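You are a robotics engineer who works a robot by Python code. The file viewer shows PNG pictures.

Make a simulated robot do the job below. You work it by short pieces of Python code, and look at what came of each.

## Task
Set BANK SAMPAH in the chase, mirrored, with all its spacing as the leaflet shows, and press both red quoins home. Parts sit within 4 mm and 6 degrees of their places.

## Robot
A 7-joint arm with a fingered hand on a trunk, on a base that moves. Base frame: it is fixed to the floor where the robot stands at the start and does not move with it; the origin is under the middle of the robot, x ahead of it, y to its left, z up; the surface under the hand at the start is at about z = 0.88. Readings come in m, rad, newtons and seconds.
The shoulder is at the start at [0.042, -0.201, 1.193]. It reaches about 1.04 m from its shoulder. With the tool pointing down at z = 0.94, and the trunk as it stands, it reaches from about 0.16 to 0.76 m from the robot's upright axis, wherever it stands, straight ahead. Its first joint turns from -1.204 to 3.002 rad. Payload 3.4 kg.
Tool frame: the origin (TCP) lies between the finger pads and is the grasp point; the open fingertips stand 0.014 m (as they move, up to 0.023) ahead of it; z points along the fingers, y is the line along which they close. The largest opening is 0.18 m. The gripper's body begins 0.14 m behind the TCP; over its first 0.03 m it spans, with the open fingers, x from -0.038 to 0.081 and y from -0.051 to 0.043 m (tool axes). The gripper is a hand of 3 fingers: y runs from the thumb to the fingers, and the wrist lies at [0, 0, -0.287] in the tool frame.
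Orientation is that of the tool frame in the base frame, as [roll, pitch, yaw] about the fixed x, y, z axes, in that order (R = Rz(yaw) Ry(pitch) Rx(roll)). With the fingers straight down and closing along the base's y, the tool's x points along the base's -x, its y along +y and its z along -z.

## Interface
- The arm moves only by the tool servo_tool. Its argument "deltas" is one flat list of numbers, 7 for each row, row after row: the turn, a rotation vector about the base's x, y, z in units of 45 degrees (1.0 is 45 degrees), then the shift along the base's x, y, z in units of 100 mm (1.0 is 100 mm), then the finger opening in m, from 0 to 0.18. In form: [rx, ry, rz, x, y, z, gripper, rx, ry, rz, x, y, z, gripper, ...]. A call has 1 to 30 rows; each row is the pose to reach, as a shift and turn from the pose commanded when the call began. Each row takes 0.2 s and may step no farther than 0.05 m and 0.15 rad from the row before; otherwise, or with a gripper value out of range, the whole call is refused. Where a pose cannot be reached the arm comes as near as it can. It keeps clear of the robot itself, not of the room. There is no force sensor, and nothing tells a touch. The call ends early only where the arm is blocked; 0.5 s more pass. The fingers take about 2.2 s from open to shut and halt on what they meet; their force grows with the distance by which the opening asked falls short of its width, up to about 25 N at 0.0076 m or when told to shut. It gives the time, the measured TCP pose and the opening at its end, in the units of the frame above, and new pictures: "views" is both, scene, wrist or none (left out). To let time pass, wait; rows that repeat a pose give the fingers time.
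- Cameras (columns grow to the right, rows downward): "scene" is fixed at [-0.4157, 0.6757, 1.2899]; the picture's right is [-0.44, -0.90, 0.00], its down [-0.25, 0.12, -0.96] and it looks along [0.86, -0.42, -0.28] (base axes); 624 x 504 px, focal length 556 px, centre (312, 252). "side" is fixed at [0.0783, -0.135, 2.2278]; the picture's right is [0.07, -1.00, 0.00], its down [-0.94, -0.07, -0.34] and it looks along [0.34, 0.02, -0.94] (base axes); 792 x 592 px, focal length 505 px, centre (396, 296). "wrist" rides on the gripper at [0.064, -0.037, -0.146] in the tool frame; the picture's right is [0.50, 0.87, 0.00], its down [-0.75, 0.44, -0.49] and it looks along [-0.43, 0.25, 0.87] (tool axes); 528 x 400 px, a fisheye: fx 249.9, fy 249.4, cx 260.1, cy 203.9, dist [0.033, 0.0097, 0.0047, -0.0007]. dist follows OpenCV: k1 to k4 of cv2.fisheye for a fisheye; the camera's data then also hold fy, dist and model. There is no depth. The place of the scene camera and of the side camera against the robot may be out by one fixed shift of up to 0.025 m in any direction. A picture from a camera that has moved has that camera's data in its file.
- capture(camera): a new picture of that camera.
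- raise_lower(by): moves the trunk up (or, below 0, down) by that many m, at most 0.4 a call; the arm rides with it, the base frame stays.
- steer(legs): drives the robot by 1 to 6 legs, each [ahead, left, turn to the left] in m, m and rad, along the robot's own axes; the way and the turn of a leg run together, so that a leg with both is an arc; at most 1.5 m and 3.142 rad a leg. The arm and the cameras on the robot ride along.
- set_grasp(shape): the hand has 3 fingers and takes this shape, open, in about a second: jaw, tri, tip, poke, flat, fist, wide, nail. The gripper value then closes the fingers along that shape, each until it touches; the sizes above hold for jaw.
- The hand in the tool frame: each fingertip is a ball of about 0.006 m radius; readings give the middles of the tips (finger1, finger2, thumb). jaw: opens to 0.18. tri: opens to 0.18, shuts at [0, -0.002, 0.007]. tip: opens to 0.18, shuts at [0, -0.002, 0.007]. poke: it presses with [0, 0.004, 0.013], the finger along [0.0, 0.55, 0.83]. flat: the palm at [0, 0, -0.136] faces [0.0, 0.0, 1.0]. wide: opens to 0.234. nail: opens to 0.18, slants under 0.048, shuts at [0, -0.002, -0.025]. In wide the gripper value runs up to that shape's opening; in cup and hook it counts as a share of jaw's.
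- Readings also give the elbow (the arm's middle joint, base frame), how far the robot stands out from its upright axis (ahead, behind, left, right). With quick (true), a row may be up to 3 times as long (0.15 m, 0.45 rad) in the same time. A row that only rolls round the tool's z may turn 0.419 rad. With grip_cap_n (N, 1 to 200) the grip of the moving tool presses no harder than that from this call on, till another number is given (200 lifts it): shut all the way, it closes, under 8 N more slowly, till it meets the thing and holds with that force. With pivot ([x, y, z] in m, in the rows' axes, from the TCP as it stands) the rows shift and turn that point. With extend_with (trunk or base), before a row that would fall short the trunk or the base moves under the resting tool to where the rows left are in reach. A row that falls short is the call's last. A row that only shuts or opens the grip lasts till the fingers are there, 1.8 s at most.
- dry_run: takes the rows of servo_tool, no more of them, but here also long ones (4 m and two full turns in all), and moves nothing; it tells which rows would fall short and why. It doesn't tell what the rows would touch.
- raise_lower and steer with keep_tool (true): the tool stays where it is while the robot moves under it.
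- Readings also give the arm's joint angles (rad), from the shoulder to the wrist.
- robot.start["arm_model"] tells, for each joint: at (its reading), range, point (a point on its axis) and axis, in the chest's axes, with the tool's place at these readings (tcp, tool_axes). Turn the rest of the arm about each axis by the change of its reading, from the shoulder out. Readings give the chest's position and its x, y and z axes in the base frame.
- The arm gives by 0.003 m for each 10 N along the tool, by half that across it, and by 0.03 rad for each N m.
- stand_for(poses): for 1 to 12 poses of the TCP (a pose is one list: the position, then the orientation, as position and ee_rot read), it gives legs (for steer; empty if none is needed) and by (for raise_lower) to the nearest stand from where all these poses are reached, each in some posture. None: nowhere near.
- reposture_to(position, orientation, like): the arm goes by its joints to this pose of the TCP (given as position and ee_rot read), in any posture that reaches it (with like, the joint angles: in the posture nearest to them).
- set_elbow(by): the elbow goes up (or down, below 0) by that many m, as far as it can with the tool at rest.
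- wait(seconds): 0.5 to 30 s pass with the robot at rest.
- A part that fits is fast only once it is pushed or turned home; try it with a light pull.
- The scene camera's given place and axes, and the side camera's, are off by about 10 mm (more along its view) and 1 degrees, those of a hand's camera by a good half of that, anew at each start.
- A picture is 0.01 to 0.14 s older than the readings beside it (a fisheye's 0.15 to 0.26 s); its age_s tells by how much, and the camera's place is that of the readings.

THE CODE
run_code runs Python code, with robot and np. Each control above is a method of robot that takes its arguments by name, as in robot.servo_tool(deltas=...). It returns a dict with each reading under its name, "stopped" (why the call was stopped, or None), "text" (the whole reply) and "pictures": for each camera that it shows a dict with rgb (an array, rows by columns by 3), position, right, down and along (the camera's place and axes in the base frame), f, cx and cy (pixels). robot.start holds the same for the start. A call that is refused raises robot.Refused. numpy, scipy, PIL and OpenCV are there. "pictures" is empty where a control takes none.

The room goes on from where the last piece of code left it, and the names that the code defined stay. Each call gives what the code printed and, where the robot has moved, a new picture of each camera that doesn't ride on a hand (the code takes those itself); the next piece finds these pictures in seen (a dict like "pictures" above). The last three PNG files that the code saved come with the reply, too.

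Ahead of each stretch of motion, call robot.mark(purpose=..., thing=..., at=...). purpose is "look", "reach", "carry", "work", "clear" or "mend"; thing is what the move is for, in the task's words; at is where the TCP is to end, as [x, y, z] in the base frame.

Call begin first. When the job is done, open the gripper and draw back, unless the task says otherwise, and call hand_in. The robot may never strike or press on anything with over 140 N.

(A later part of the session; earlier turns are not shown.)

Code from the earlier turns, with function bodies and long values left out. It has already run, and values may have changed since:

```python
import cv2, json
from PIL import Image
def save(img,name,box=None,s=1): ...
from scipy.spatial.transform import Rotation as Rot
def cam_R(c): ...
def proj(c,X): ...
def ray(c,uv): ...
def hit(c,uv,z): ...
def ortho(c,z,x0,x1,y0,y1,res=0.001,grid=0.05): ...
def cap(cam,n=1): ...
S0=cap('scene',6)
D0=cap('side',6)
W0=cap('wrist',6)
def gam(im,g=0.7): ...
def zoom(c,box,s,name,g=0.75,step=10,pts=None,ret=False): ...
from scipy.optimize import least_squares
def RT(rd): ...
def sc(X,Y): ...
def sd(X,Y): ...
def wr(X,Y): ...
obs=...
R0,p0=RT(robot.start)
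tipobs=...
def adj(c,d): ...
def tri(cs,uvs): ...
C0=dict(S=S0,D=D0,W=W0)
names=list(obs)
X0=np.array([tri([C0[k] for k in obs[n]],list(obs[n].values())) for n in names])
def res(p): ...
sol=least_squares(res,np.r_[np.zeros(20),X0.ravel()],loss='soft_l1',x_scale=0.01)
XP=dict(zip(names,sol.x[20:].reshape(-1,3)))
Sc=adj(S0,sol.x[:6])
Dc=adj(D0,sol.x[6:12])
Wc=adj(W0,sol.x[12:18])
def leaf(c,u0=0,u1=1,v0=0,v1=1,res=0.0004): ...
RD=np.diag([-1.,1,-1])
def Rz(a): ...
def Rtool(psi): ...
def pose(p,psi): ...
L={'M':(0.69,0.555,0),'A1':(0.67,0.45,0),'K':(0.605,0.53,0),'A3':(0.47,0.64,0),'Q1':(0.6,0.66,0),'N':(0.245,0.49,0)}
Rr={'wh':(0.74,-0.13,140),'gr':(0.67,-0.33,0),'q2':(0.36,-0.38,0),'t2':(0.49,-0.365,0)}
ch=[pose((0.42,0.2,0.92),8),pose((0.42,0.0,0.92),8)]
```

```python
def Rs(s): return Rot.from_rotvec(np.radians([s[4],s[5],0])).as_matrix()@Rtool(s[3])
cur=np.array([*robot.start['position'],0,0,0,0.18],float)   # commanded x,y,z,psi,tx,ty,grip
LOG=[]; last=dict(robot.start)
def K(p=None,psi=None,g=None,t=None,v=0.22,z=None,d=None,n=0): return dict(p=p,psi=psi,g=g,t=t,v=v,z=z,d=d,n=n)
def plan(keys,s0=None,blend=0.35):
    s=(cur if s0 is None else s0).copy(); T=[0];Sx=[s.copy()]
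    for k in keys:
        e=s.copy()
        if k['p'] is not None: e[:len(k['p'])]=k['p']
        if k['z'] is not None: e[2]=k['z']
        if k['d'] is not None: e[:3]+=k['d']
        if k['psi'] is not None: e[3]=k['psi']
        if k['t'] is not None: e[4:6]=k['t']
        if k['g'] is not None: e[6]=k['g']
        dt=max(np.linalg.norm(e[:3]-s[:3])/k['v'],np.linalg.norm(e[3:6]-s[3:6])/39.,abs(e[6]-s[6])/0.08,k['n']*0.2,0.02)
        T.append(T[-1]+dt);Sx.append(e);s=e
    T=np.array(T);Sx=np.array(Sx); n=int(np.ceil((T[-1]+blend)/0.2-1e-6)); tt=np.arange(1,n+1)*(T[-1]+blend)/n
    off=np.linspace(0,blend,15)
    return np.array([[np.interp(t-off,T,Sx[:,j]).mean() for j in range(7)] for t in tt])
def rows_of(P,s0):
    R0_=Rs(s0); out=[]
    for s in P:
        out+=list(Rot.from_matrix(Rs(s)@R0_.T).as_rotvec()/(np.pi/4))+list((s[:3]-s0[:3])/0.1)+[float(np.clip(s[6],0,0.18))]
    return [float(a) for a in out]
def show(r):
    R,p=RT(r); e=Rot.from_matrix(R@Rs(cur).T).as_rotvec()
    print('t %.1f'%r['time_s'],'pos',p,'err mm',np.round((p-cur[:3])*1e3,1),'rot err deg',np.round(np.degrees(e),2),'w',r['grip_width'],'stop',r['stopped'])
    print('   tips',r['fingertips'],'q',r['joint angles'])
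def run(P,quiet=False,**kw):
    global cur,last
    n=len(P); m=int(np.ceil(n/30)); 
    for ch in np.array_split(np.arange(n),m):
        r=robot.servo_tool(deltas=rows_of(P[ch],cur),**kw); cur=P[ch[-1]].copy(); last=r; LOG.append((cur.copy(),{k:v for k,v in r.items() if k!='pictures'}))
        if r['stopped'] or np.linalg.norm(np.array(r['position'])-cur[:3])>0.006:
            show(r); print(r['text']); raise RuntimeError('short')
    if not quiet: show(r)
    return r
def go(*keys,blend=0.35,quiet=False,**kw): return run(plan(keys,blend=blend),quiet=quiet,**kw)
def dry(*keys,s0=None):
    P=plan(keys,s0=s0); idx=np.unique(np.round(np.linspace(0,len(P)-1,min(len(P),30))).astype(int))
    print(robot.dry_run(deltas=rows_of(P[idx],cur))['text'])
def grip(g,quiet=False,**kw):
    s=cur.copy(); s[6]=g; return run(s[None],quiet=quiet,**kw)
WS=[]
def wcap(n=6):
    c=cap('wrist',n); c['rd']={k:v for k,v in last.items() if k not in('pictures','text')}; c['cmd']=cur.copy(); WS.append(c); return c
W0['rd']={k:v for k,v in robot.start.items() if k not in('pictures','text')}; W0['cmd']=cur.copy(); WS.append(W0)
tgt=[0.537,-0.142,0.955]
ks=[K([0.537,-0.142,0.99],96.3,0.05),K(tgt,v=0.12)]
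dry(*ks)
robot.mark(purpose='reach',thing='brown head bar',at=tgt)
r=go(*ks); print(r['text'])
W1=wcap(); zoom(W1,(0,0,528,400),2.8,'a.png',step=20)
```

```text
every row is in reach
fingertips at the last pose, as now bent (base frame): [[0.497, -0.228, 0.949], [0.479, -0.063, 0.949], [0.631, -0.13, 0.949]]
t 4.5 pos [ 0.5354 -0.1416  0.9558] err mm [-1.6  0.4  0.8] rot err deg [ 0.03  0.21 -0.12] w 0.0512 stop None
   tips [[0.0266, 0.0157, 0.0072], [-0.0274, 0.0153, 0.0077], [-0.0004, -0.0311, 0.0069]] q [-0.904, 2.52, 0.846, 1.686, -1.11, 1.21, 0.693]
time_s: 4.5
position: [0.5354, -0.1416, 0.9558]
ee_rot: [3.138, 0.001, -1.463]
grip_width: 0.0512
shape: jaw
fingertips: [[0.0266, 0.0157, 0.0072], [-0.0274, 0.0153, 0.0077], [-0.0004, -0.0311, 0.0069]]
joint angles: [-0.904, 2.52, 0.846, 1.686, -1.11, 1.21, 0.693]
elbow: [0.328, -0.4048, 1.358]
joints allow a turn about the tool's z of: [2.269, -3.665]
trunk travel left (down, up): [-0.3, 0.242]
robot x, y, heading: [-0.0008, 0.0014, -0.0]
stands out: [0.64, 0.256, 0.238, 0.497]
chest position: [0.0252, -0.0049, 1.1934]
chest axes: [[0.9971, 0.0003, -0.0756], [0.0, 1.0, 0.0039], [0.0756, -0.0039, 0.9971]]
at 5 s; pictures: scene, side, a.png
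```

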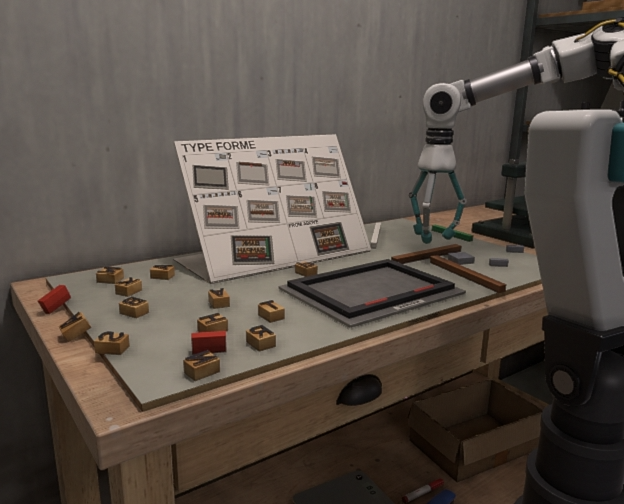

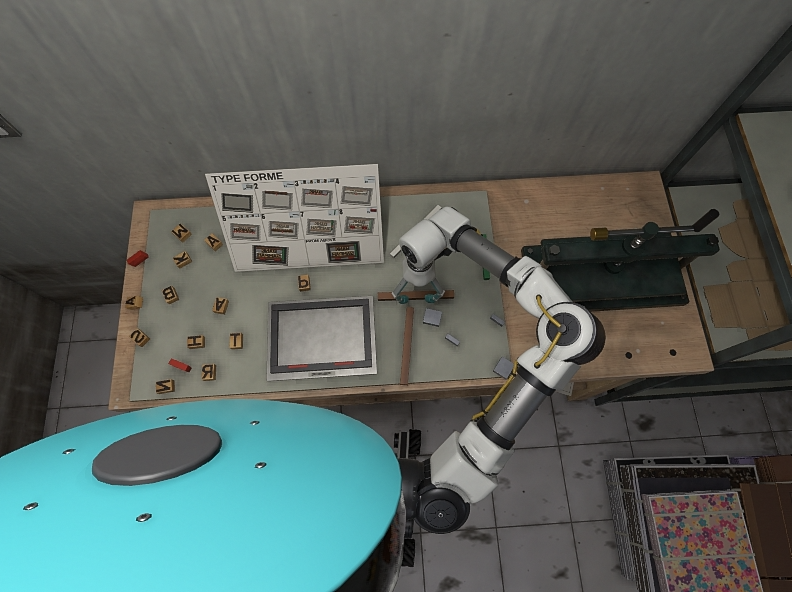

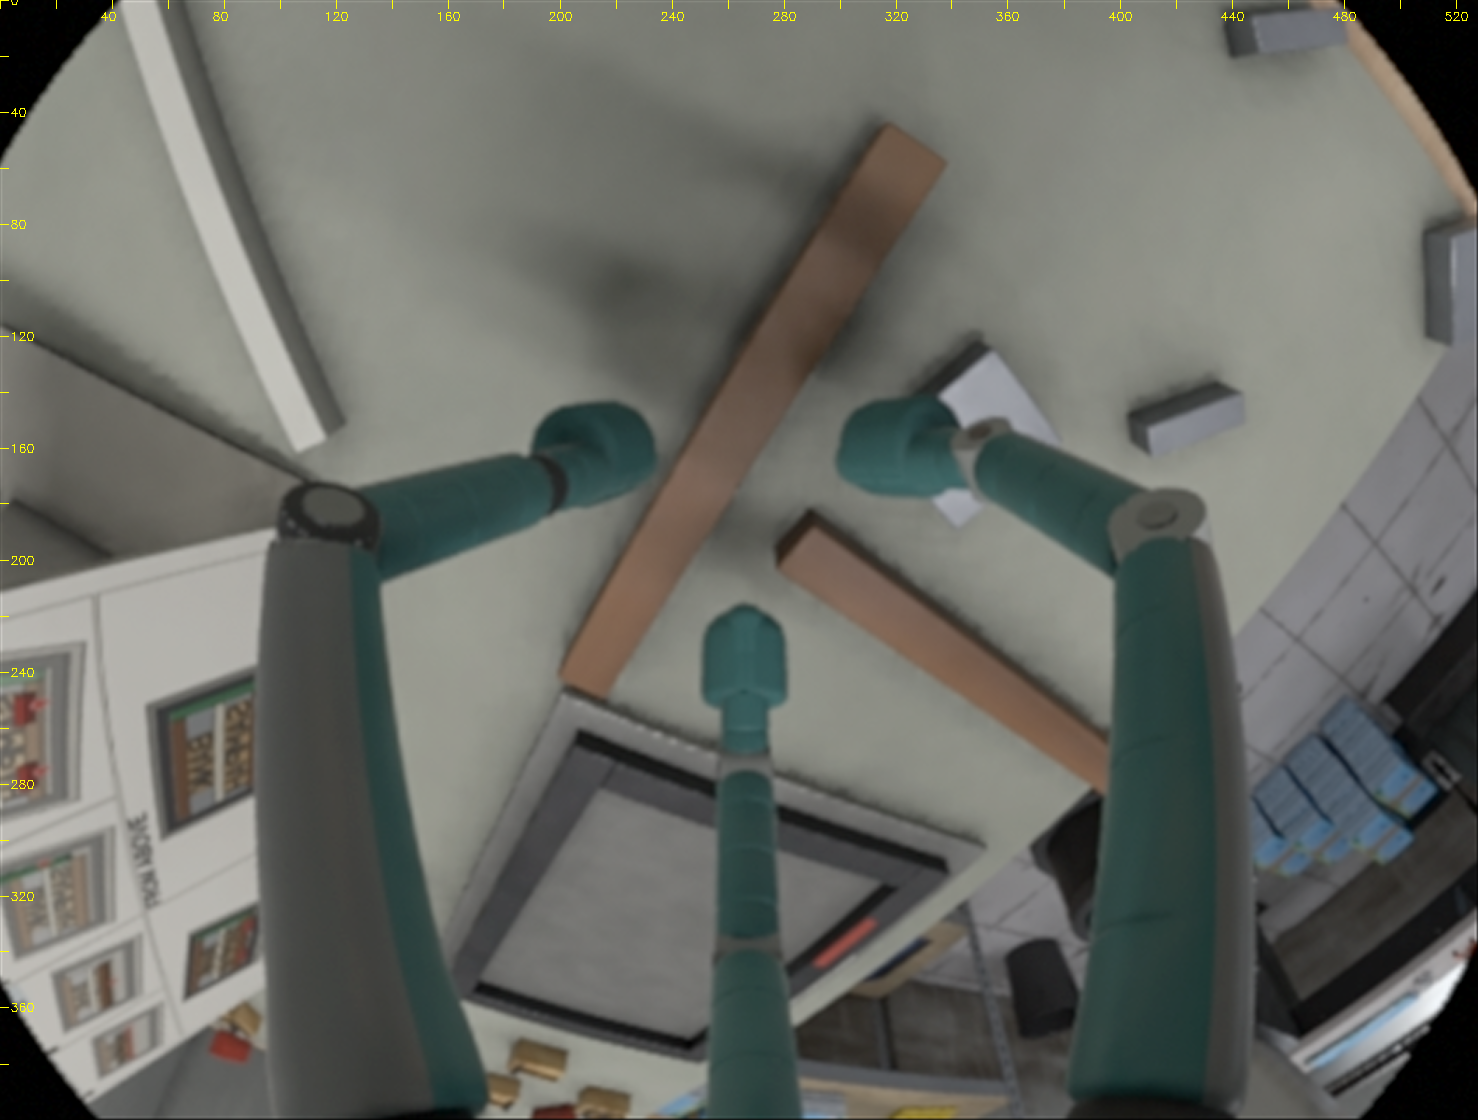

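```python
from scipy.ndimage import map_coordinates, gaussian_filter
def wmask(c):
    if 'mask' in c: return c['mask']
    im=c['rgb'].astype(int); h,w_=im.shape[:2]
    teal=((im[...,1]-im[...,0]>9)&(im[...,2]-im[...,0]>9)&(im[...,1]-im[...,2]<14)&(im[...,2]-im[...,1]<8)).astype(np.uint8)
    teal=cv2.morphologyEx(teal,cv2.MORPH_OPEN,np.ones((3,3),np.uint8))
    if c.get('model')=='fisheye':
        m=cv2.dilate(cv2.morphologyEx(teal,cv2.MORPH_CLOSE,np.ones((15,15),np.uint8)),np.ones((9,9),np.uint8))
        Ly=teal.copy(); Ly[:,200:]=0; Ly[:185]=0; Ry=teal.copy(); Ry[:,330:][:]=Ry[:,330:]; Ry[:,:330]=0; Ry[:185]=0
        for s in range(0,38,3): m|=np.roll(np.roll(Ly,-s,1),0,0)|np.roll(np.roll(Ly,-s,1),-16,0)
        for s in range(0,18,3): m|=np.roll(Ry,s,1)|np.roll(np.roll(Ry,s,1),-20,0)
        yy,xx=np.mgrid[:h,:w_]; m|=(np.hypot(xx-c['cx'],yy-c['cy'])>290).astype(np.uint8)
    else: m=cv2.dilate(teal,np.ones((5,5),np.uint8))
    c['mask']=m; return m
def wcam(c,d,e=None):
    # d: mount error in tool axes; e: per-view pose error
    R,_=RT(c['rd']); dd=np.r_[R@d[:3],R@d[3:6]]
    if e is not None: dd=dd+e
    return adj(c,dd)
def frame(x,y,a,z=0,t=(0,0)): 
    return Rot.from_rotvec(np.radians([t[0],t[1],0])).as_matrix()@Rz(a),np.array([x,y,z])
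def boxsegs(F,x0,x1,y0,y1,z0,z1,inner=False):
    R,o=F; cs=[(x0,y0),(x1,y0),(x1,y1),(x0,y1)]; ns=[(0,-1),(1,0),(0,1),(-1,0)]; out=[]
    for i in range(4):
        a,b=cs[i],cs[(i+1)%4]; n=R@np.array([*ns[i],0.])*(-1 if inner else 1)
        P=lambda q,z:R@np.array([q[0],q[1],z])+o
        out.append((P(a,z1),P(b,z1),'top',n,R[:,2]*(z1-z0))); out.append((P(a,z0),P(b,z0),'bot',n,R[:,2]*(z1-z0)))
    return out
def rayhit(B,o,X):
    (R,c),lo,hi=B; o2=(o-c)@R; d=(X-c)@R-o2; d=np.where(np.abs(d)<1e-9,1e-9,d)
    t1=(np.array(lo)-o2)/d; t2=(np.array(hi)-o2)/d
    tn=np.minimum(t1,t2).max(-1); tf=np.maximum(t1,t2).min(-1)
    return (tn<tf)&((1-tn)*np.linalg.norm(d,axis=-1)>0.0025)&(tf>0)&((tf-tn)*np.linalg.norm(d,axis=-1)>0.0008)
def measure(c,segs,occ=(),rng=2.5,minw=2.5,thr=2.0,step=2.5):
    if 'sm' not in c: c['sm']=gaussian_filter(c['rgb'].astype(float),(0.6,0.6,0))
    m=wmask(c); H,Wd=m.shape; out=[]; ss=np.arange(-rng-1,rng+1.01,0.25)
    for i,(a,b,kind,n,up) in enumerate(segs):
        Lp=np.linalg.norm(proj(c,a)-proj(c,b)); N=int(np.clip(Lp/step,2,40))
        mg=min(0.3,2.0/max(Lp,1)); ts=np.linspace(mg,1-mg,N); X=a+ts[:,None]*(b-a)
        uv=proj(c,X); tg=proj(c,X+(b-a)*1e-3)-uv; tg/=np.linalg.norm(tg,axis=1,keepdims=True); nn=np.stack([-tg[:,1],tg[:,0]],1)
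        ok=((X-c['position'])@c['along']>0.02)&(uv[:,0]>5)&(uv[:,0]<Wd-6)&(uv[:,1]>5)&(uv[:,1]<H-6)
        if n is not None:
            face=(c['position']-X)@n>0; wpx=np.abs(((proj(c,X+up*(1 if kind=='bot' else -1))-uv)*nn).sum(1))
            ok&=(face&(wpx>minw)) if kind=='bot' else (~face|(wpx>minw))
        for B in occ: ok&=~rayhit(B,c['position'],X)
        for j in np.where(ok)[0]:
            if m[int(round(uv[j,1])),int(round(uv[j,0]))]: continue
            pr=0
            for o in(-1,0,1):
                q=uv[j]+ss[:,None]*nn[j]+o*tg[j]
                pr=pr+np.stack([map_coordinates(c['sm'][...,k],[q[:,1],q[:,0]],order=1,mode='nearest') for k in range(3)],1)/3
            g=np.linalg.norm(pr[4:]-pr[:-4],axis=1)/np.sqrt(3); s2=ss[2:-2]
            pk=[k for k in range(1,len(g)-1) if g[k]>=g[k-1] and g[k]>g[k+1] and g[k]>thr]
            if not pk: continue
            k=max(pk,key=lambda k:g[k]**0.5*np.exp(-0.5*(s2[k]/rng)**2))
            w_=np.clip(g[max(0,k-4):k+5]-0.7*g[k],0,None); s=(w_*s2[max(0,k-4):k+5]).sum()/w_.sum()
            out.append((i,ts[j],*(uv[j]+s*nn[j]),*nn[j],1.0 if kind!='bot' else 0.6))
    return np.array(out).reshape(-1,7)
def eres(c,segs,M):
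    if not len(M): return np.zeros(0)
    A=np.array([s[0] for s in segs]);B=np.array([s[1] for s in segs]); i=M[:,0].astype(int)
    X=A[i]+M[:,1:2]*(B[i]-A[i]); return ((proj(c,X)-M[:,2:4])*M[:,4:6]).sum(1)*M[:,6]
def overlay(c,segs,box,s,M=None,g=0.75):
    im=zoom(c,box,s,None,g=g,step=20,ret=True)
    for a,b,kind,n,up in segs:
        if kind=='bot' and (c['position']-a)@n<0: continue
        X=a+np.linspace(0,1,20)[:,None]*(b-a)
        if ((X-c['position'])@c['along']).min()<0: continue
        uv=(proj(c,X)-box[:2])*s; cv2.polylines(im,[np.round(uv*16).astype(np.int32)],False,(0,255,0) if kind!='bot' else (255,160,0),1,cv2.LINE_AA,4)
    if M is not None:
        for q in M: cv2.circle(im,tuple(np.round((q[2:4]-box[:2])*s).astype(int).tolist()),1,(255,0,255),-1)
    return im
# point-based start with the second wrist view
def w1(X,Y): return (X/2.8,Y/2.8)
for n,uv in dict(b1_r=w1(917.5,143),b1_l=w1(583,688),b2_f=w1(800.5,548.5),wh_n=w1(311.5,444.5),pl_nr=w1(985,847),co_fr=w1(574,743),co_nr=w1(949,871),t1=w1(1194.5,421.7),r1=w1(872,923),r2=w1(818,963)).items(): obs[n]['V']=uv
def res(p):
    C=dict(S=adj(S0,p[0:6]),D=adj(D0,p[6:12]),W=wcam(W0,p[12:18]),V=wcam(W1,p[12:18])); X=p[20:].reshape(-1,3); r=[]
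    for i,n in enumerate(names):
        for k,uv in obs[n].items(): r+=list((proj(C[k],X[i])-uv)/0.5)
    for i,k,uv in tipobs:
        t=np.array(robot.start['fingertips'][i]); t=t+np.array([*(t[:2]/np.linalg.norm(t[:2])*p[18]),p[19]])
        r+=list((proj(C[k],R0@t+p0)-uv)/1.0)
    Z=dict(zip(names,X[:,2]))
    for g in (['pl_nr','pl_nl','pl_fl'],['co_fr','co_fl','co_nr','co_nl','r1','r2','r3','r4'],['mat_nl','mat_fl','mat_fr'],['wh_n','wh_f','gr_f','gr_n','b2_f','b2_n','b1_l','b1_r']):
        m=np.mean([Z[a] for a in g]); r+=[(Z[a]-m)/0.0005 for a in g]
    r+=list(p[0:3]/0.02)+list(p[3:6]/0.015)+list(p[6:9]/0.02)+list(p[9:12]/0.015)+list(p[12:15]/0.004)+list(p[15:18]/0.008)+[p[18]/0.005,p[19]/0.008]
    return np.array(r)
sol=least_squares(res,sol.x,loss='soft_l1',x_scale=0.01)
print(sol.x[:18].reshape(3,6),sol.x[18:20],np.sqrt(np.mean(sol.fun**2)))
XP=dict(zip(names,sol.x[20:].reshape(-1,3)))
for n in names: print(n,XP[n])
cal=sol.x[:18].copy()
```

```text
[[-0.0079 -0.0013 -0.0192 -0.0106  0.0142 -0.0297]
 [ 0.      0.0051 -0.0245  0.0043  0.011   0.0046]
 [-0.0045 -0.0034 -0.0004  0.0047  0.0041 -0.0029]] [ 0.0051 -0.004 ] 0.6205176059467359
pl_nr [ 0.3177 -0.0537  0.8979]
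pl_nl [0.2776 0.2279 0.898 ]
pl_fl [0.4908 0.2593 0.898 ]
co_fr [ 0.5173 -0.0143  0.9109]
co_fl [0.4817 0.2454 0.9109]
co_nr [ 0.3343 -0.0405  0.9102]
co_nl [0.2964 0.22   0.911 ]
r1 [0.3394 0.0081 0.9117]
r2 [0.3324 0.0573 0.9112]
r3 [0.3233 0.1255 0.9113]
r4 [0.3162 0.1759 0.9111]
lf_br [ 0.6337 -0.0463  0.8944]
lf_bl [0.5731 0.3675 0.8975]
lf_tl [0.7212 0.3868 1.1566]
lf_tr [ 0.7793 -0.0263  1.1564]
wh_n [ 0.6513 -0.0664  0.9071]
wh_f [ 0.816 -0.193  0.907]
gr_f [ 0.7343 -0.3198  0.9071]
gr_n [ 0.6013 -0.3336  0.907 ]
b2_f [ 0.5007 -0.1285  0.9073]
b2_n [ 0.2963 -0.126   0.9069]
b1_l [ 0.5275 -0.0384  0.9071]
b1_r [ 0.5509 -0.2435  0.9069]
t1 [ 0.4228 -0.2458  0.9062]
t2 [ 0.4861 -0.3639  0.9068]
q1 [ 0.4799 -0.1899  0.9077]
q2 [ 0.3587 -0.3829  0.9012]
mat_nl [0.2009 0.5743 0.8913]
mat_fl [0.7499 0.6519 0.8916]
mat_fr [ 0.8863 -0.3308  0.8915]
at 5 s; pictures: none, as the robot has not moved
```

```python
PR=dict(zm=0.892,cx=0.465,cy=0.223,ca=7.9,cW=0.225,cH=0.147,ct=0.019,zf=0.898,zt=0.911,pf=0.010,pn=0.018,ps=0.011,h=0.015,
 bL=0.207,bw=0.018,ww=0.012,gL=0.134,gw=0.015,qa=0.042,qb=0.042,tw=0.012,tL=0.040)
def setobj(n,x,y,a): PR[n+'x'],PR[n+'y'],PR[n+'a_']=x,y,a
def mid(a,b): 
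    m=(XP[a]+XP[b])/2; d=XP[a]-XP[b]; return m[0],m[1],np.degrees(np.arctan2(d[1],d[0]))
setobj('b1',*mid('b1_l','b1_r')); setobj('b2',*mid('b2_f','b2_n')); setobj('wh',*mid('wh_f','wh_n')); setobj('gr',*mid('gr_f','gr_n'))
setobj('q1',0.48,-0.19,-7); setobj('t1',0.4228,-0.2458,57); setobj('t2',0.486,-0.364,52); setobj('q2',0.3587,-0.3829,-32)
DIM=dict(b1=('bL','bw','h'),b2=('bL','bw','h'),wh=('bL','ww','h'),gr=('gL','gw','h'),q1=('qa','qb','h'),q2=('qa','qb','h'),t1=('tL','tw','h'),t2=('tL','tw','h'))
def chaseF(P): return frame(P['cx'],P['cy'],P['ca'])
def model(P,items):
    segs=[];occ=[]
    for n in items:
        if n=='chase':
            F=chaseF(P); H,Wd,t=P['cH'],P['cW'],P['ct']
            segs+=boxsegs(F,-H,0,-Wd,0,P['zf'],P['zt'],inner=True)+boxsegs(F,-H-t,t,-Wd-t,t,P['zf'],P['zt'])
            segs+=boxsegs(F,-H-t-P['pn'],t+P['pf'],-Wd-t-P['ps'],t+P['ps'],P['zm'],P['zf'])
            for lo,hi in (((0,-Wd-t),(t,t)),((-H-t,-Wd-t),(-H,t)),((-H,0),(0,t)),((-H,-Wd-t),(0,-Wd))): occ.append((F,(*lo,P['zf']),(*hi,P['zt'])))
        else:
            a,b,h=[P[k] for k in DIM[n]]; F=frame(P[n+'x'],P[n+'y'],P[n+'a_'],P.get(n+'z',P['zm']),(P.get(n+'t0',0),P.get(n+'t1',0)))
            segs+=boxsegs(F,-a/2,a/2,-b/2,b/2,0,h); occ.append((F,(-a/2,-b/2,0),(a/2,b/2,h)))
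    return segs,occ
for i in range(18): PR['k%d'%i]=cal[i]
def camof(P,c):
    k=np.array([P['k%d'%i] for i in range(18)])
    if c.get('model')=='fisheye':
        e=np.array([P.get('e%d_%d'%(c['id'],j),0.) for j in range(6)]); return wcam(c,k[12:18],e)
    return adj(c,k[:6] if c['cx']==312 else k[6:12])
for i,c in enumerate(WS): c['id']=i
def prep(c):
    wmask(c)
    if 'sm' not in c: c['sm']=gaussian_filter(c['rgb'].astype(float),(0.6,0.6,0))
def fit(P,views,free,prior={},extra=None,rngs=(3,2,1.5),sig=0.35,verbose=True):
    P=dict(P)
    for k in free: P.setdefault(k,0.)
    for c,_ in views: prep(c)
    scl=np.array([0.3 if (k.endswith('a_') or k=='ca' or k[-2:] in('t0','t1')) else 0.001 for k in free])
    P0_=dict(P)
    for rng in rngs:
        Ms=[measure(camof(P,c),*model(P,it),rng=rng) for c,it in views]
        def f(x):
            Q=dict(P); Q.update(zip(free,x*scl)); cache={}; r=[]
            for (c,it),M in zip(views,Ms):
                if tuple(it) not in cache: cache[tuple(it)]=model(Q,it)[0]
                r.append(eres(camof(Q,c),cache[tuple(it)],M)/sig)
            r=[np.sign(a)*np.sqrt(np.log1p(a**2)) for a in r]
            r.append(np.array([(Q[k]-m)/s for k,(m,s) in prior.items()]+[(Q[k]-P0_[k])/(20*s) for k,s in zip(free,scl)]))
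            if extra: r.append(extra(Q))
            return np.concatenate(r)
        s=least_squares(f,np.array([P[k] for k in free])/scl,max_nfev=15,diff_step=None); P.update(zip(free,s.x*scl))
    sdv=np.sqrt(np.diag(np.linalg.inv(s.jac.T@s.jac)))*scl
    if verbose:
        print('n',[len(M) for M in Ms],'med px',[round(float(np.median(np.abs(eres(camof(P,c),model(P,it)[0],M)))),2) if len(M) else None for (c,it),M in zip(views,Ms)])
        print(', '.join('%s %.4f(%.4f)'%(k,P[k],e) for k,e in zip(free,sdv) if k[0]!='e'))
    return P,Ms
def xya(*ns): return [n+k for n in ns for k in('x','y','a_')]
def ptres(Q):
    C=dict(S=camof(Q,S0),D=camof(Q,D0),W=camof(Q,W0),V=camof(Q,W1)); r=[]
    for n in('lf_tl','lf_tr','lf_bl','lf_br','mat_nl','mat_fl','mat_fr'):
        X=tri([C[k] for k in obs[n]],list(obs[n].values()))
        if n[0]=='m': X[2]=Q['zm']
        for k,uv in obs[n].items(): r+=list((proj(C[k],X)-uv)/0.5)
    return np.array(r)
kprior={'k%d'%i:(0,s) for i,s in enumerate([.02]*3+[.02]*3+[.02]*3+[.02]*3+[.004]*3+[.008]*3)}
def eprior(ids): return {'e%d_%d'%(i,j):(0,0.0003 if j<3 else 0.001) for i in ids for j in range(6)}
allR=['chase','b1','b2','wh','gr','q1','t1','t2','q2']
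views=[(S0,allR[:-1]),(D0,['chase','b2','wh','t1','q2']),(W0,allR),(W1,allR)]
free=[k for k in PR]+list(eprior([0,1]))
import time; t0=time.time()
P1,Ms=fit(PR,views,free,{**kprior,**eprior([0,1])},ptres); print(time.time()-t0)
save(overlay(camof(P1,W1),model(P1,allR)[0],(0,0,528,400),2.8,Ms[3]),'a.png')
save(overlay(camof(P1,W0),model(P1,allR)[0],(110,30,470,340),4,Ms[2]),'b.png')
save(overlay(camof(P1,S0),model(P1,allR)[0],(270,210,550,340),5.5,Ms[0]),'c.png')
```

```text
n [833, 302, 614, 748] med px [0.11, 0.17, 0.11, 0.13]
zm 0.8943(0.0036), cx 0.4667(0.0017), cy 0.2256(0.0010), ca 7.9327(0.2913), cW 0.2274(0.0006), cH 0.1515(0.0004), ct 0.0174(0.0001), zf 0.9017(0.0036), zt 0.9126(0.0036), pf 0.0034(0.0002), pn 0.0189(0.0003), ps 0.0129(0.0001), h 0.0146(0.0001), bL 0.2076(0.0006), bw 0.0197(0.0001), ww 0.0140(0.0001), gL 0.1327(0.0010), gw 0.0097(0.0010), qa 0.0392(0.0002), qb 0.0426(0.0002), tw 0.0120(0.0002), tL 0.0396(0.0003), b1x 0.5393(0.0005), b1y -0.1411(0.0007), b1a_ 96.2095(0.2933), b2x 0.3985(0.0004), b2y -0.1268(0.0004), b2a_ -0.7336(0.2929), whx 0.7334(0.0010), why -0.1299(0.0016), wha_ -37.5422(0.2948), grx 0.6689(0.0015), gry -0.3296(0.0015), gra_ 5.8203(0.3873), q1x 0.4804(0.0006), q1y -0.1895(0.0005), q1a_ -9.5574(0.4221), t1x 0.4221(0.0008), t1y -0.2453(0.0006), t1a_ 59.2819(0.4964), t2x 0.4862(0.0014), t2y -0.3627(0.0009), t2a_ 55.5183(1.7611), q2x 0.3601(0.0015), q2y -0.3827(0.0009), q2a_ -27.6169(0.6424), k0 -0.0069(0.0046), k1 0.0000(0.0049), k2 -0.0197(0.0036), k3 -0.0130(0.0005), k4 0.0139(0.0005), k5 -0.0313(0.0051), k6 0.0126(0.0036), k7 0.0063(0.0036), k8 -0.0174(0.0045), k9 0.0029(0.0023), k10 0.0210(0.0027), k11 0.0050(0.0051), k12 -0.0030(0.0009), k13 -0.0023(0.0008), k14 -0.0009(0.0035), k15 0.0063(0.0009), k16 -0.0001(0.0008), k17 -0.0013(0.0051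)
30.789440393447876
at 5 s; pictures: a.png, b.png, c.png
```

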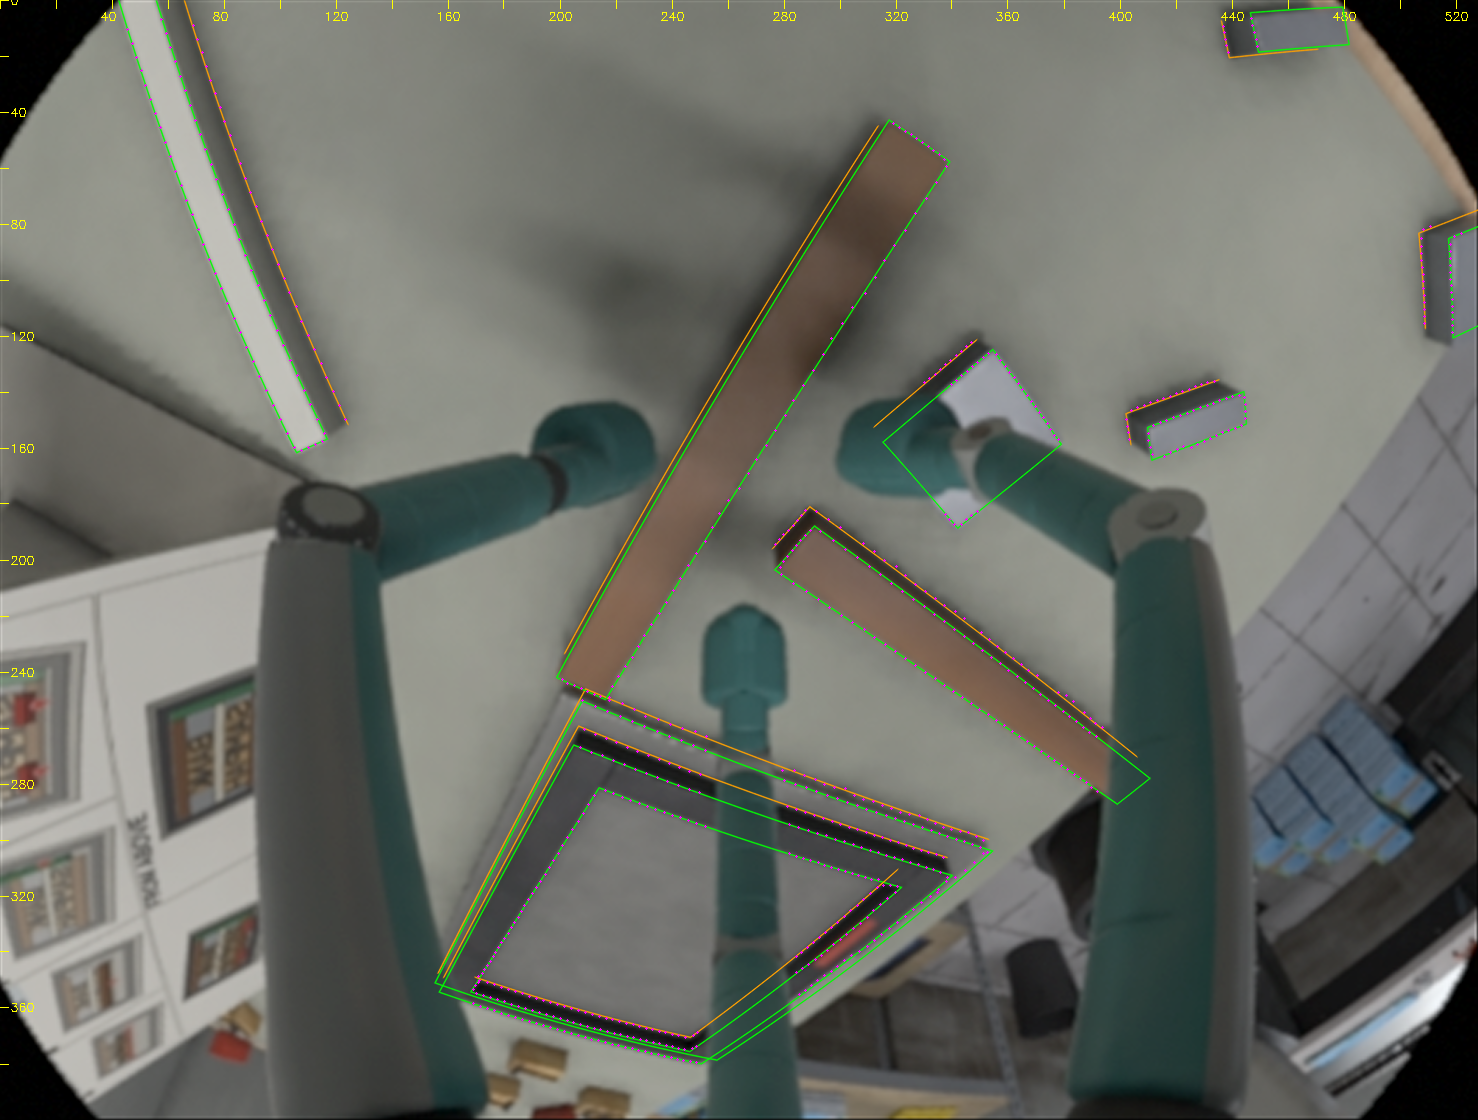

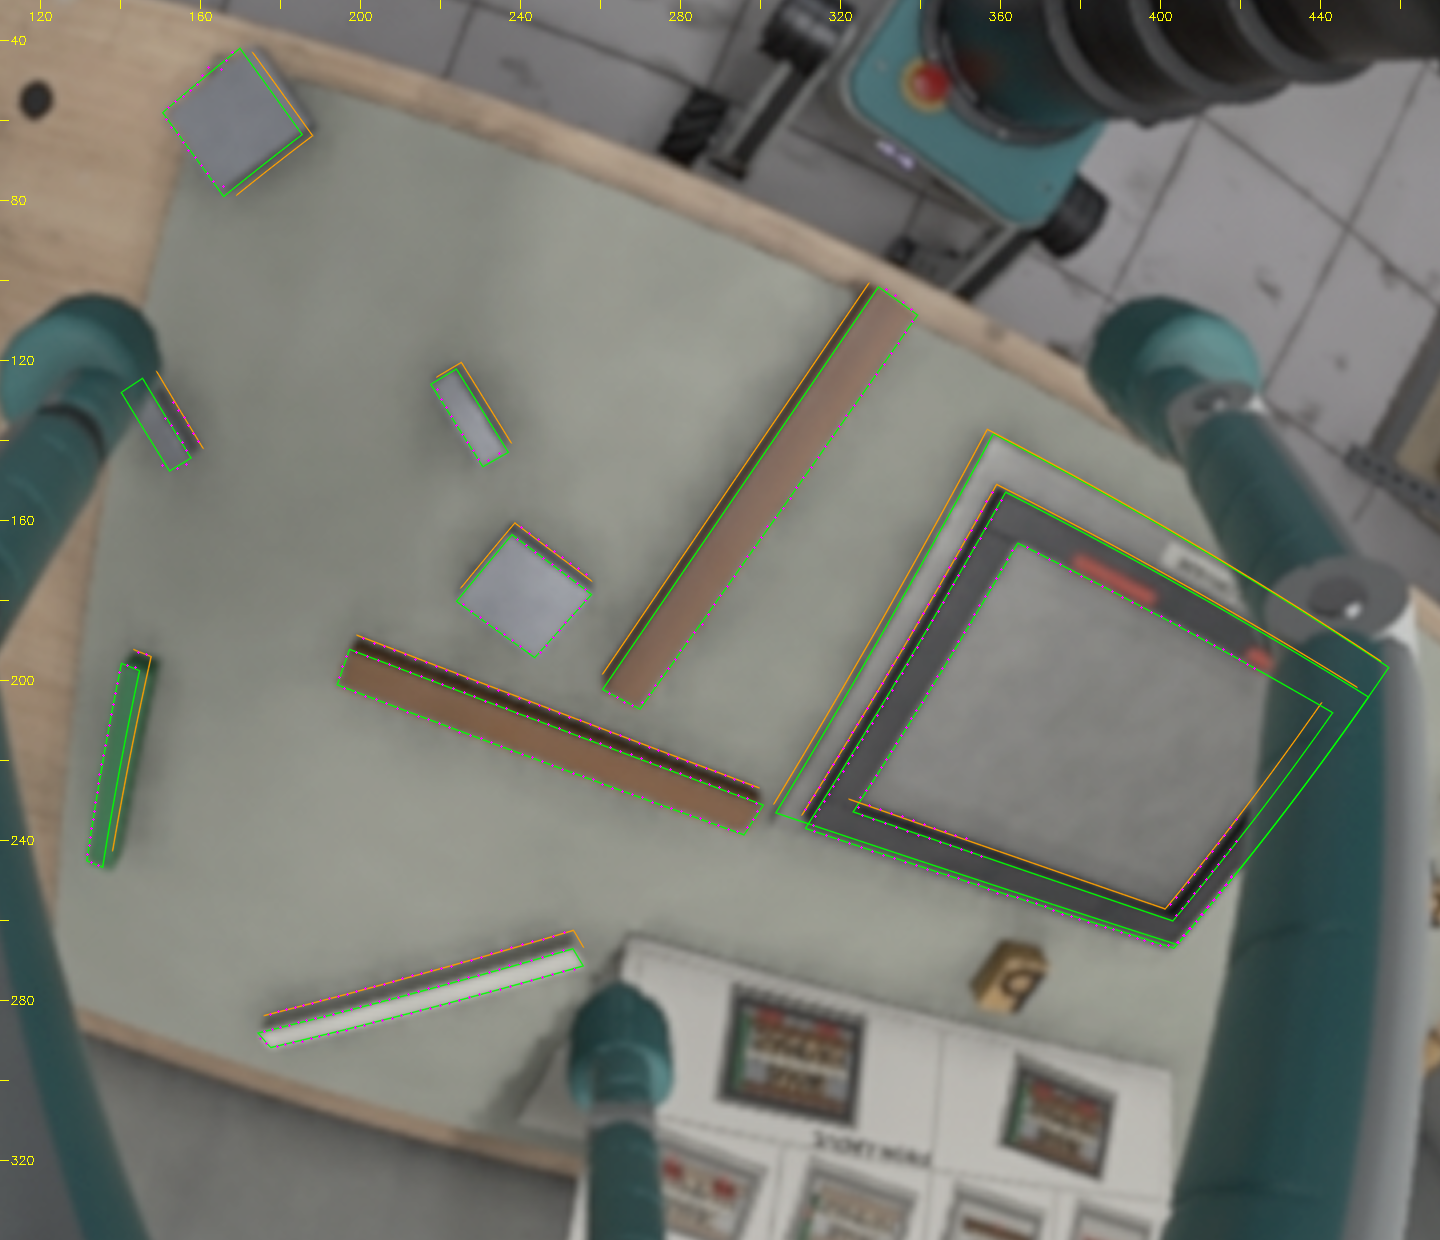

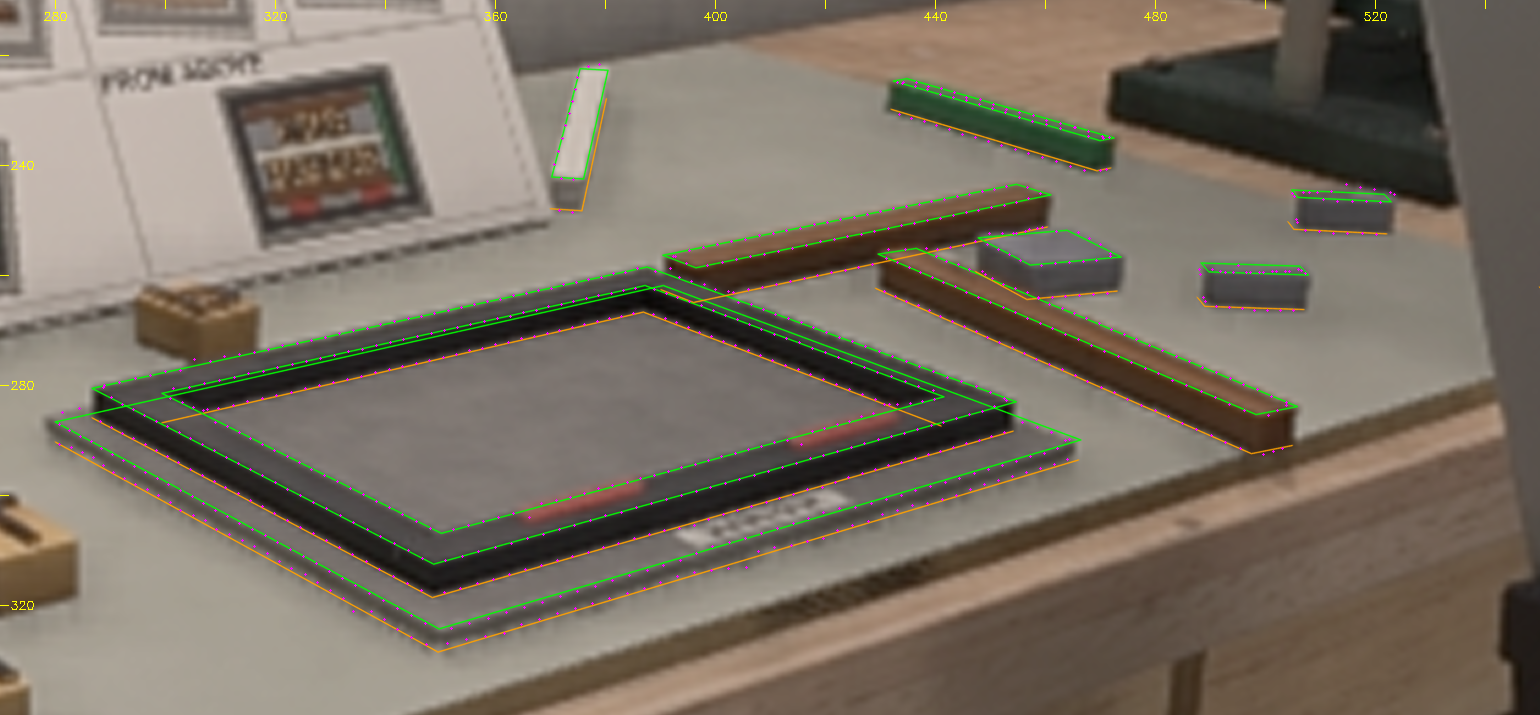

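```python
S1=cap('scene',6); D1=cap('side',6)
def tipsw(rd):
    R,p=RT(rd); return np.array(rd['fingertips'])@R.T+p
def circ(c,X,r):
    u=np.cross(X-c['position'],[0,0,1.]);u/=np.linalg.norm(u);v=np.cross(u,X-c['position']);v/=np.linalg.norm(v)
    a=np.linspace(0,6.28,24)[:,None]; return proj(c,X+r*(np.cos(a)*u+np.sin(a)*v))
def tipview(c,rd,half,s,P):
    cc=camof(P,c); T=tipsw(rd); m=proj(cc,T.mean(0)); box=(m[0]-half,m[1]-half,m[0]+half,m[1]+half)
    im=zoom(cc,box,s,None,ret=True,g=0.6)
    for X in T: cv2.polylines(im,[np.round((circ(cc,X,0.006)-box[:2])*s*16).astype(np.int32)],True,(255,0,255),1,cv2.LINE_AA,4)
    return im
save(np.hstack([tipview(S1,W1['rd'],28,13,P1),tipview(S0,W0['rd'],56,6.5,P1)[:728]]),'a.png')
save(tipview(W1,W1['rd'],95,6,P1),'b.png')
```

```text
at 5 s; pictures: a.png, b.png
```

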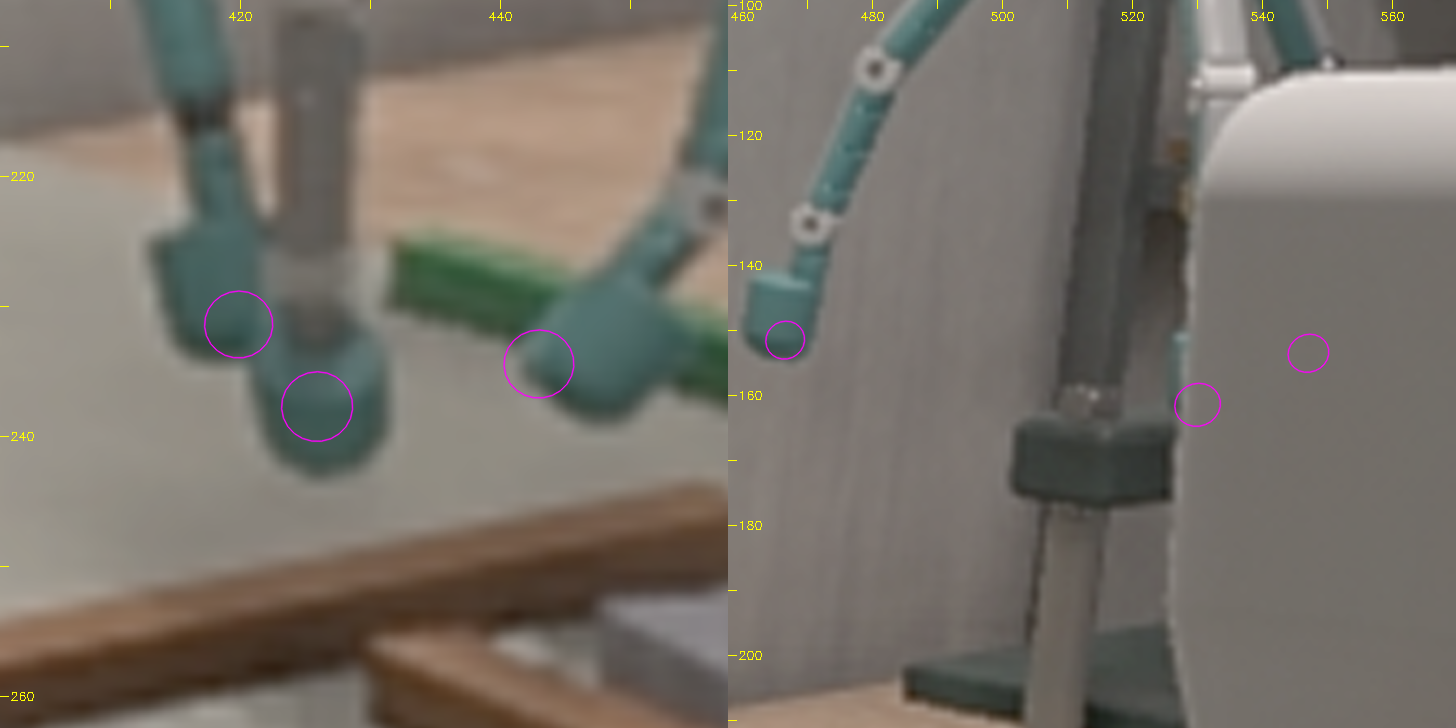

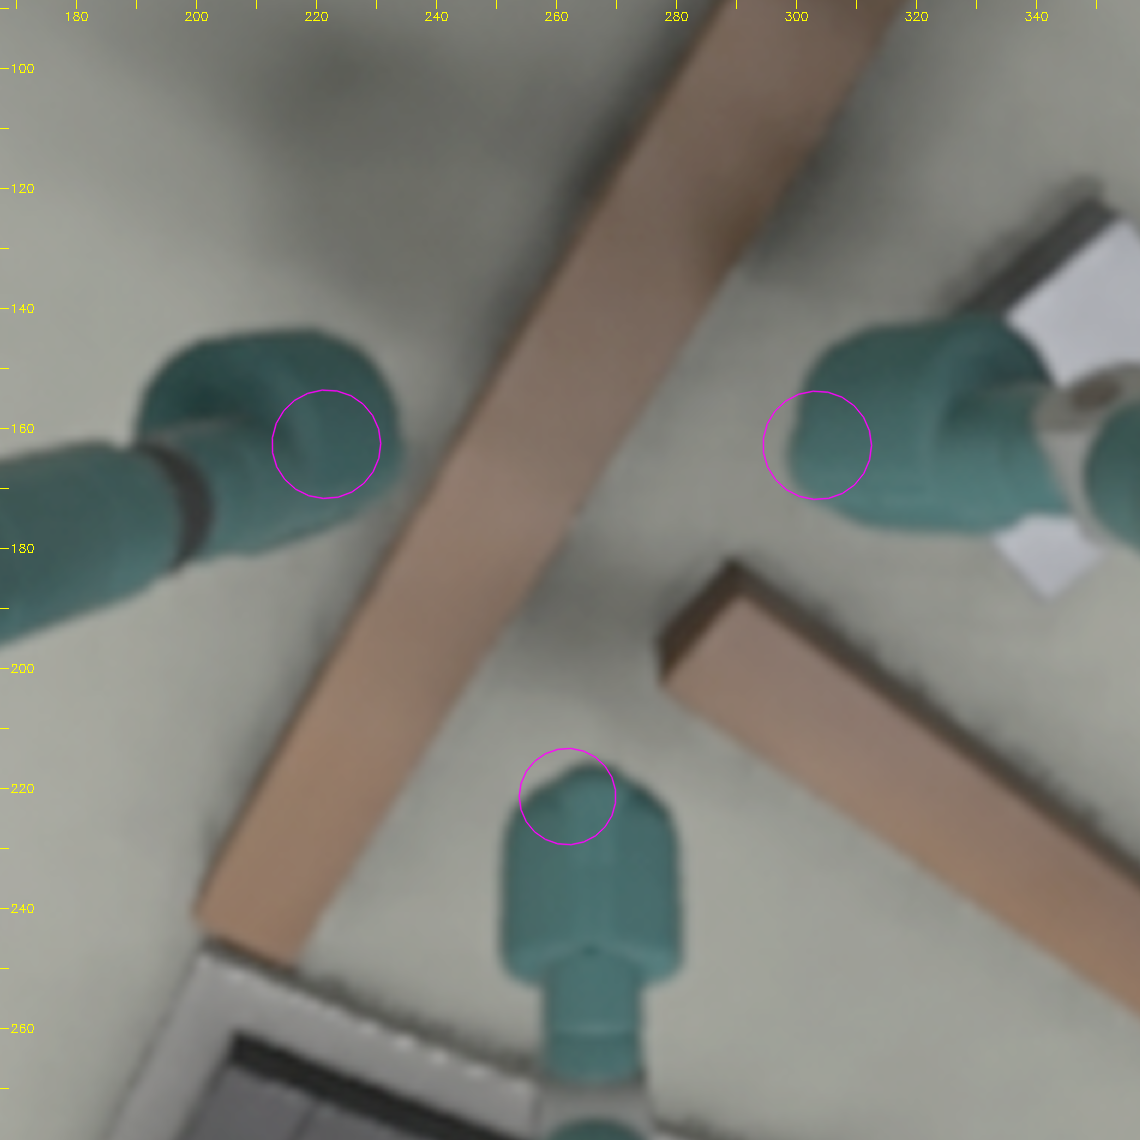

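```python
for c in WS:
    R,p=RT(c['rd']); print(R.T@(c['position']-p),(cam_R(c)@R).ravel(),[round(P1['e%d_%d'%(c['id'],j)],4) for j in range(6)])
for c in WS:
    print(proj(c,tipsw(c['rd'])).ravel(),proj(camof(P1,c),tipsw(c['rd'])).ravel())
print(robot.capture(camera='wrist')['text'])
# centre line of finger2 in both wrist views
for c in WS:
    im=c['rgb'].astype(float); t=(im[...,1]+im[...,2])/2-im[...,0]
    out=[]
    for y in range(220,400,12):
        row=t[y-1:y+2,235:300].mean(0)
        if row.max()>15:
            m=row>row.max()*0.5; xs=np.where(m)[0]; out.append((y,235+(xs[0]+xs[-1])/2,int(xs[-1]-xs[0])))
    print(out)
```

```text
[ 0.0648 -0.0365 -0.147 ] [ 0.4979  0.8672 -0.0016 -0.7559  0.433  -0.4909 -0.425   0.2457  0.8712] [np.float64(0.0), np.float64(-0.0), np.float64(0.0), np.float64(0.001), np.float64(0.0012), np.float64(0.0023)]
[ 0.0642 -0.0338 -0.1469] [ 0.5013  0.8652 -0.0002 -0.7527  0.436  -0.4933 -0.4268  0.2474  0.8698] [np.float64(-0.0), np.float64(0.0), np.float64(-0.0), np.float64(0.0013), np.float64(-0.001), np.float64(-0.0023)]
[384.6862 124.5922 259.5524 284.8657 133.3835 124.9549] [389.6807 124.1136 263.4415 283.9376 139.1844 122.3352]
[296.4895 164.3797 255.4742 222.8462 214.5593 164.5457] [303.3523 162.6632 261.7379 221.2012 221.5451 162.4894]
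taken
[(280, np.float64(265.0), 12), (292, np.float64(266.5), 19), (304, np.float64(265.5), 23), (316, np.float64(266.0), 14), (328, np.float64(266.5), 15), (340, np.float64(267.0), 16), (364, np.float64(268.0), 20), (376, np.float64(269.0), 22), (388, np.float64(269.5), 25)]
[(220, np.float64(266.5), 13), (232, np.float64(265.5), 27), (244, np.float64(266.0), 28), (256, np.float64(266.0), 14), (268, np.float64(266.0), 12), (280, np.float64(265.5), 17), (292, np.float64(266.5), 19), (304, np.float64(266.5), 19), (316, np.float64(266.5), 19), (328, np.float64(266.5), 21), (352, np.float64(267.5), 25), (364, np.float64(267.5), 25), (376, np.float64(268.5), 29), (388, np.float64(269.0), 30)]
at 5 s; pictures: none, as the robot has not moved
```

```python
r=robot.wait(seconds=0.5); show(r); print(r['text'])
c=cap('wrist',1); R,p=RT(r); print(c['position'],W1['position'],R.T@(c['position']-p),(cam_R(c)@R).ravel())
```

```text
t 5.1 pos [ 0.5353 -0.1413  0.9561] err mm [-1.7  0.7  1.1] rot err deg [ 0.03  0.21 -0.12] w 0.0512 stop None
   tips [[0.0266, 0.0157, 0.0072], [-0.0274, 0.0153, 0.0077], [-0.0004, -0.0311, 0.0069]] q [-0.904, 2.52, 0.846, 1.686, -1.108, 1.21, 0.695]
time_s: 5.1
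position: [0.5353, -0.1413, 0.9561]
ee_rot: [3.138, 0.001, -1.463]
grip_width: 0.0512
shape: jaw
fingertips: [[0.0266, 0.0157, 0.0072], [-0.0274, 0.0153, 0.0077], [-0.0004, -0.0311, 0.0069]]
joint angles: [-0.904, 2.52, 0.846, 1.686, -1.108, 1.21, 0.695]
elbow: [0.328, -0.4048, 1.358]
trunk travel left (down, up): [-0.3, 0.242]
robot x, y, heading: [-0.0008, 0.0014, -0.0]
stands out: [0.639, 0.256, 0.238, 0.497]
chest position: [0.0252, -0.0049, 1.1935]
chest axes: [[0.9971, 0.0003, -0.0756], [0.0, 1.0, 0.0039], [0.0756, -0.0039, 0.9971]]
[ 0.5764 -0.2016  1.1028] [ 0.5765 -0.2019  1.1025] [ 0.0642 -0.0338 -0.1469] [ 0.5014  0.8651 -0.0002 -0.7526  0.4362 -0.4933 -0.4267  0.2475  0.8698]
at 5 s; pictures: scene, side
```

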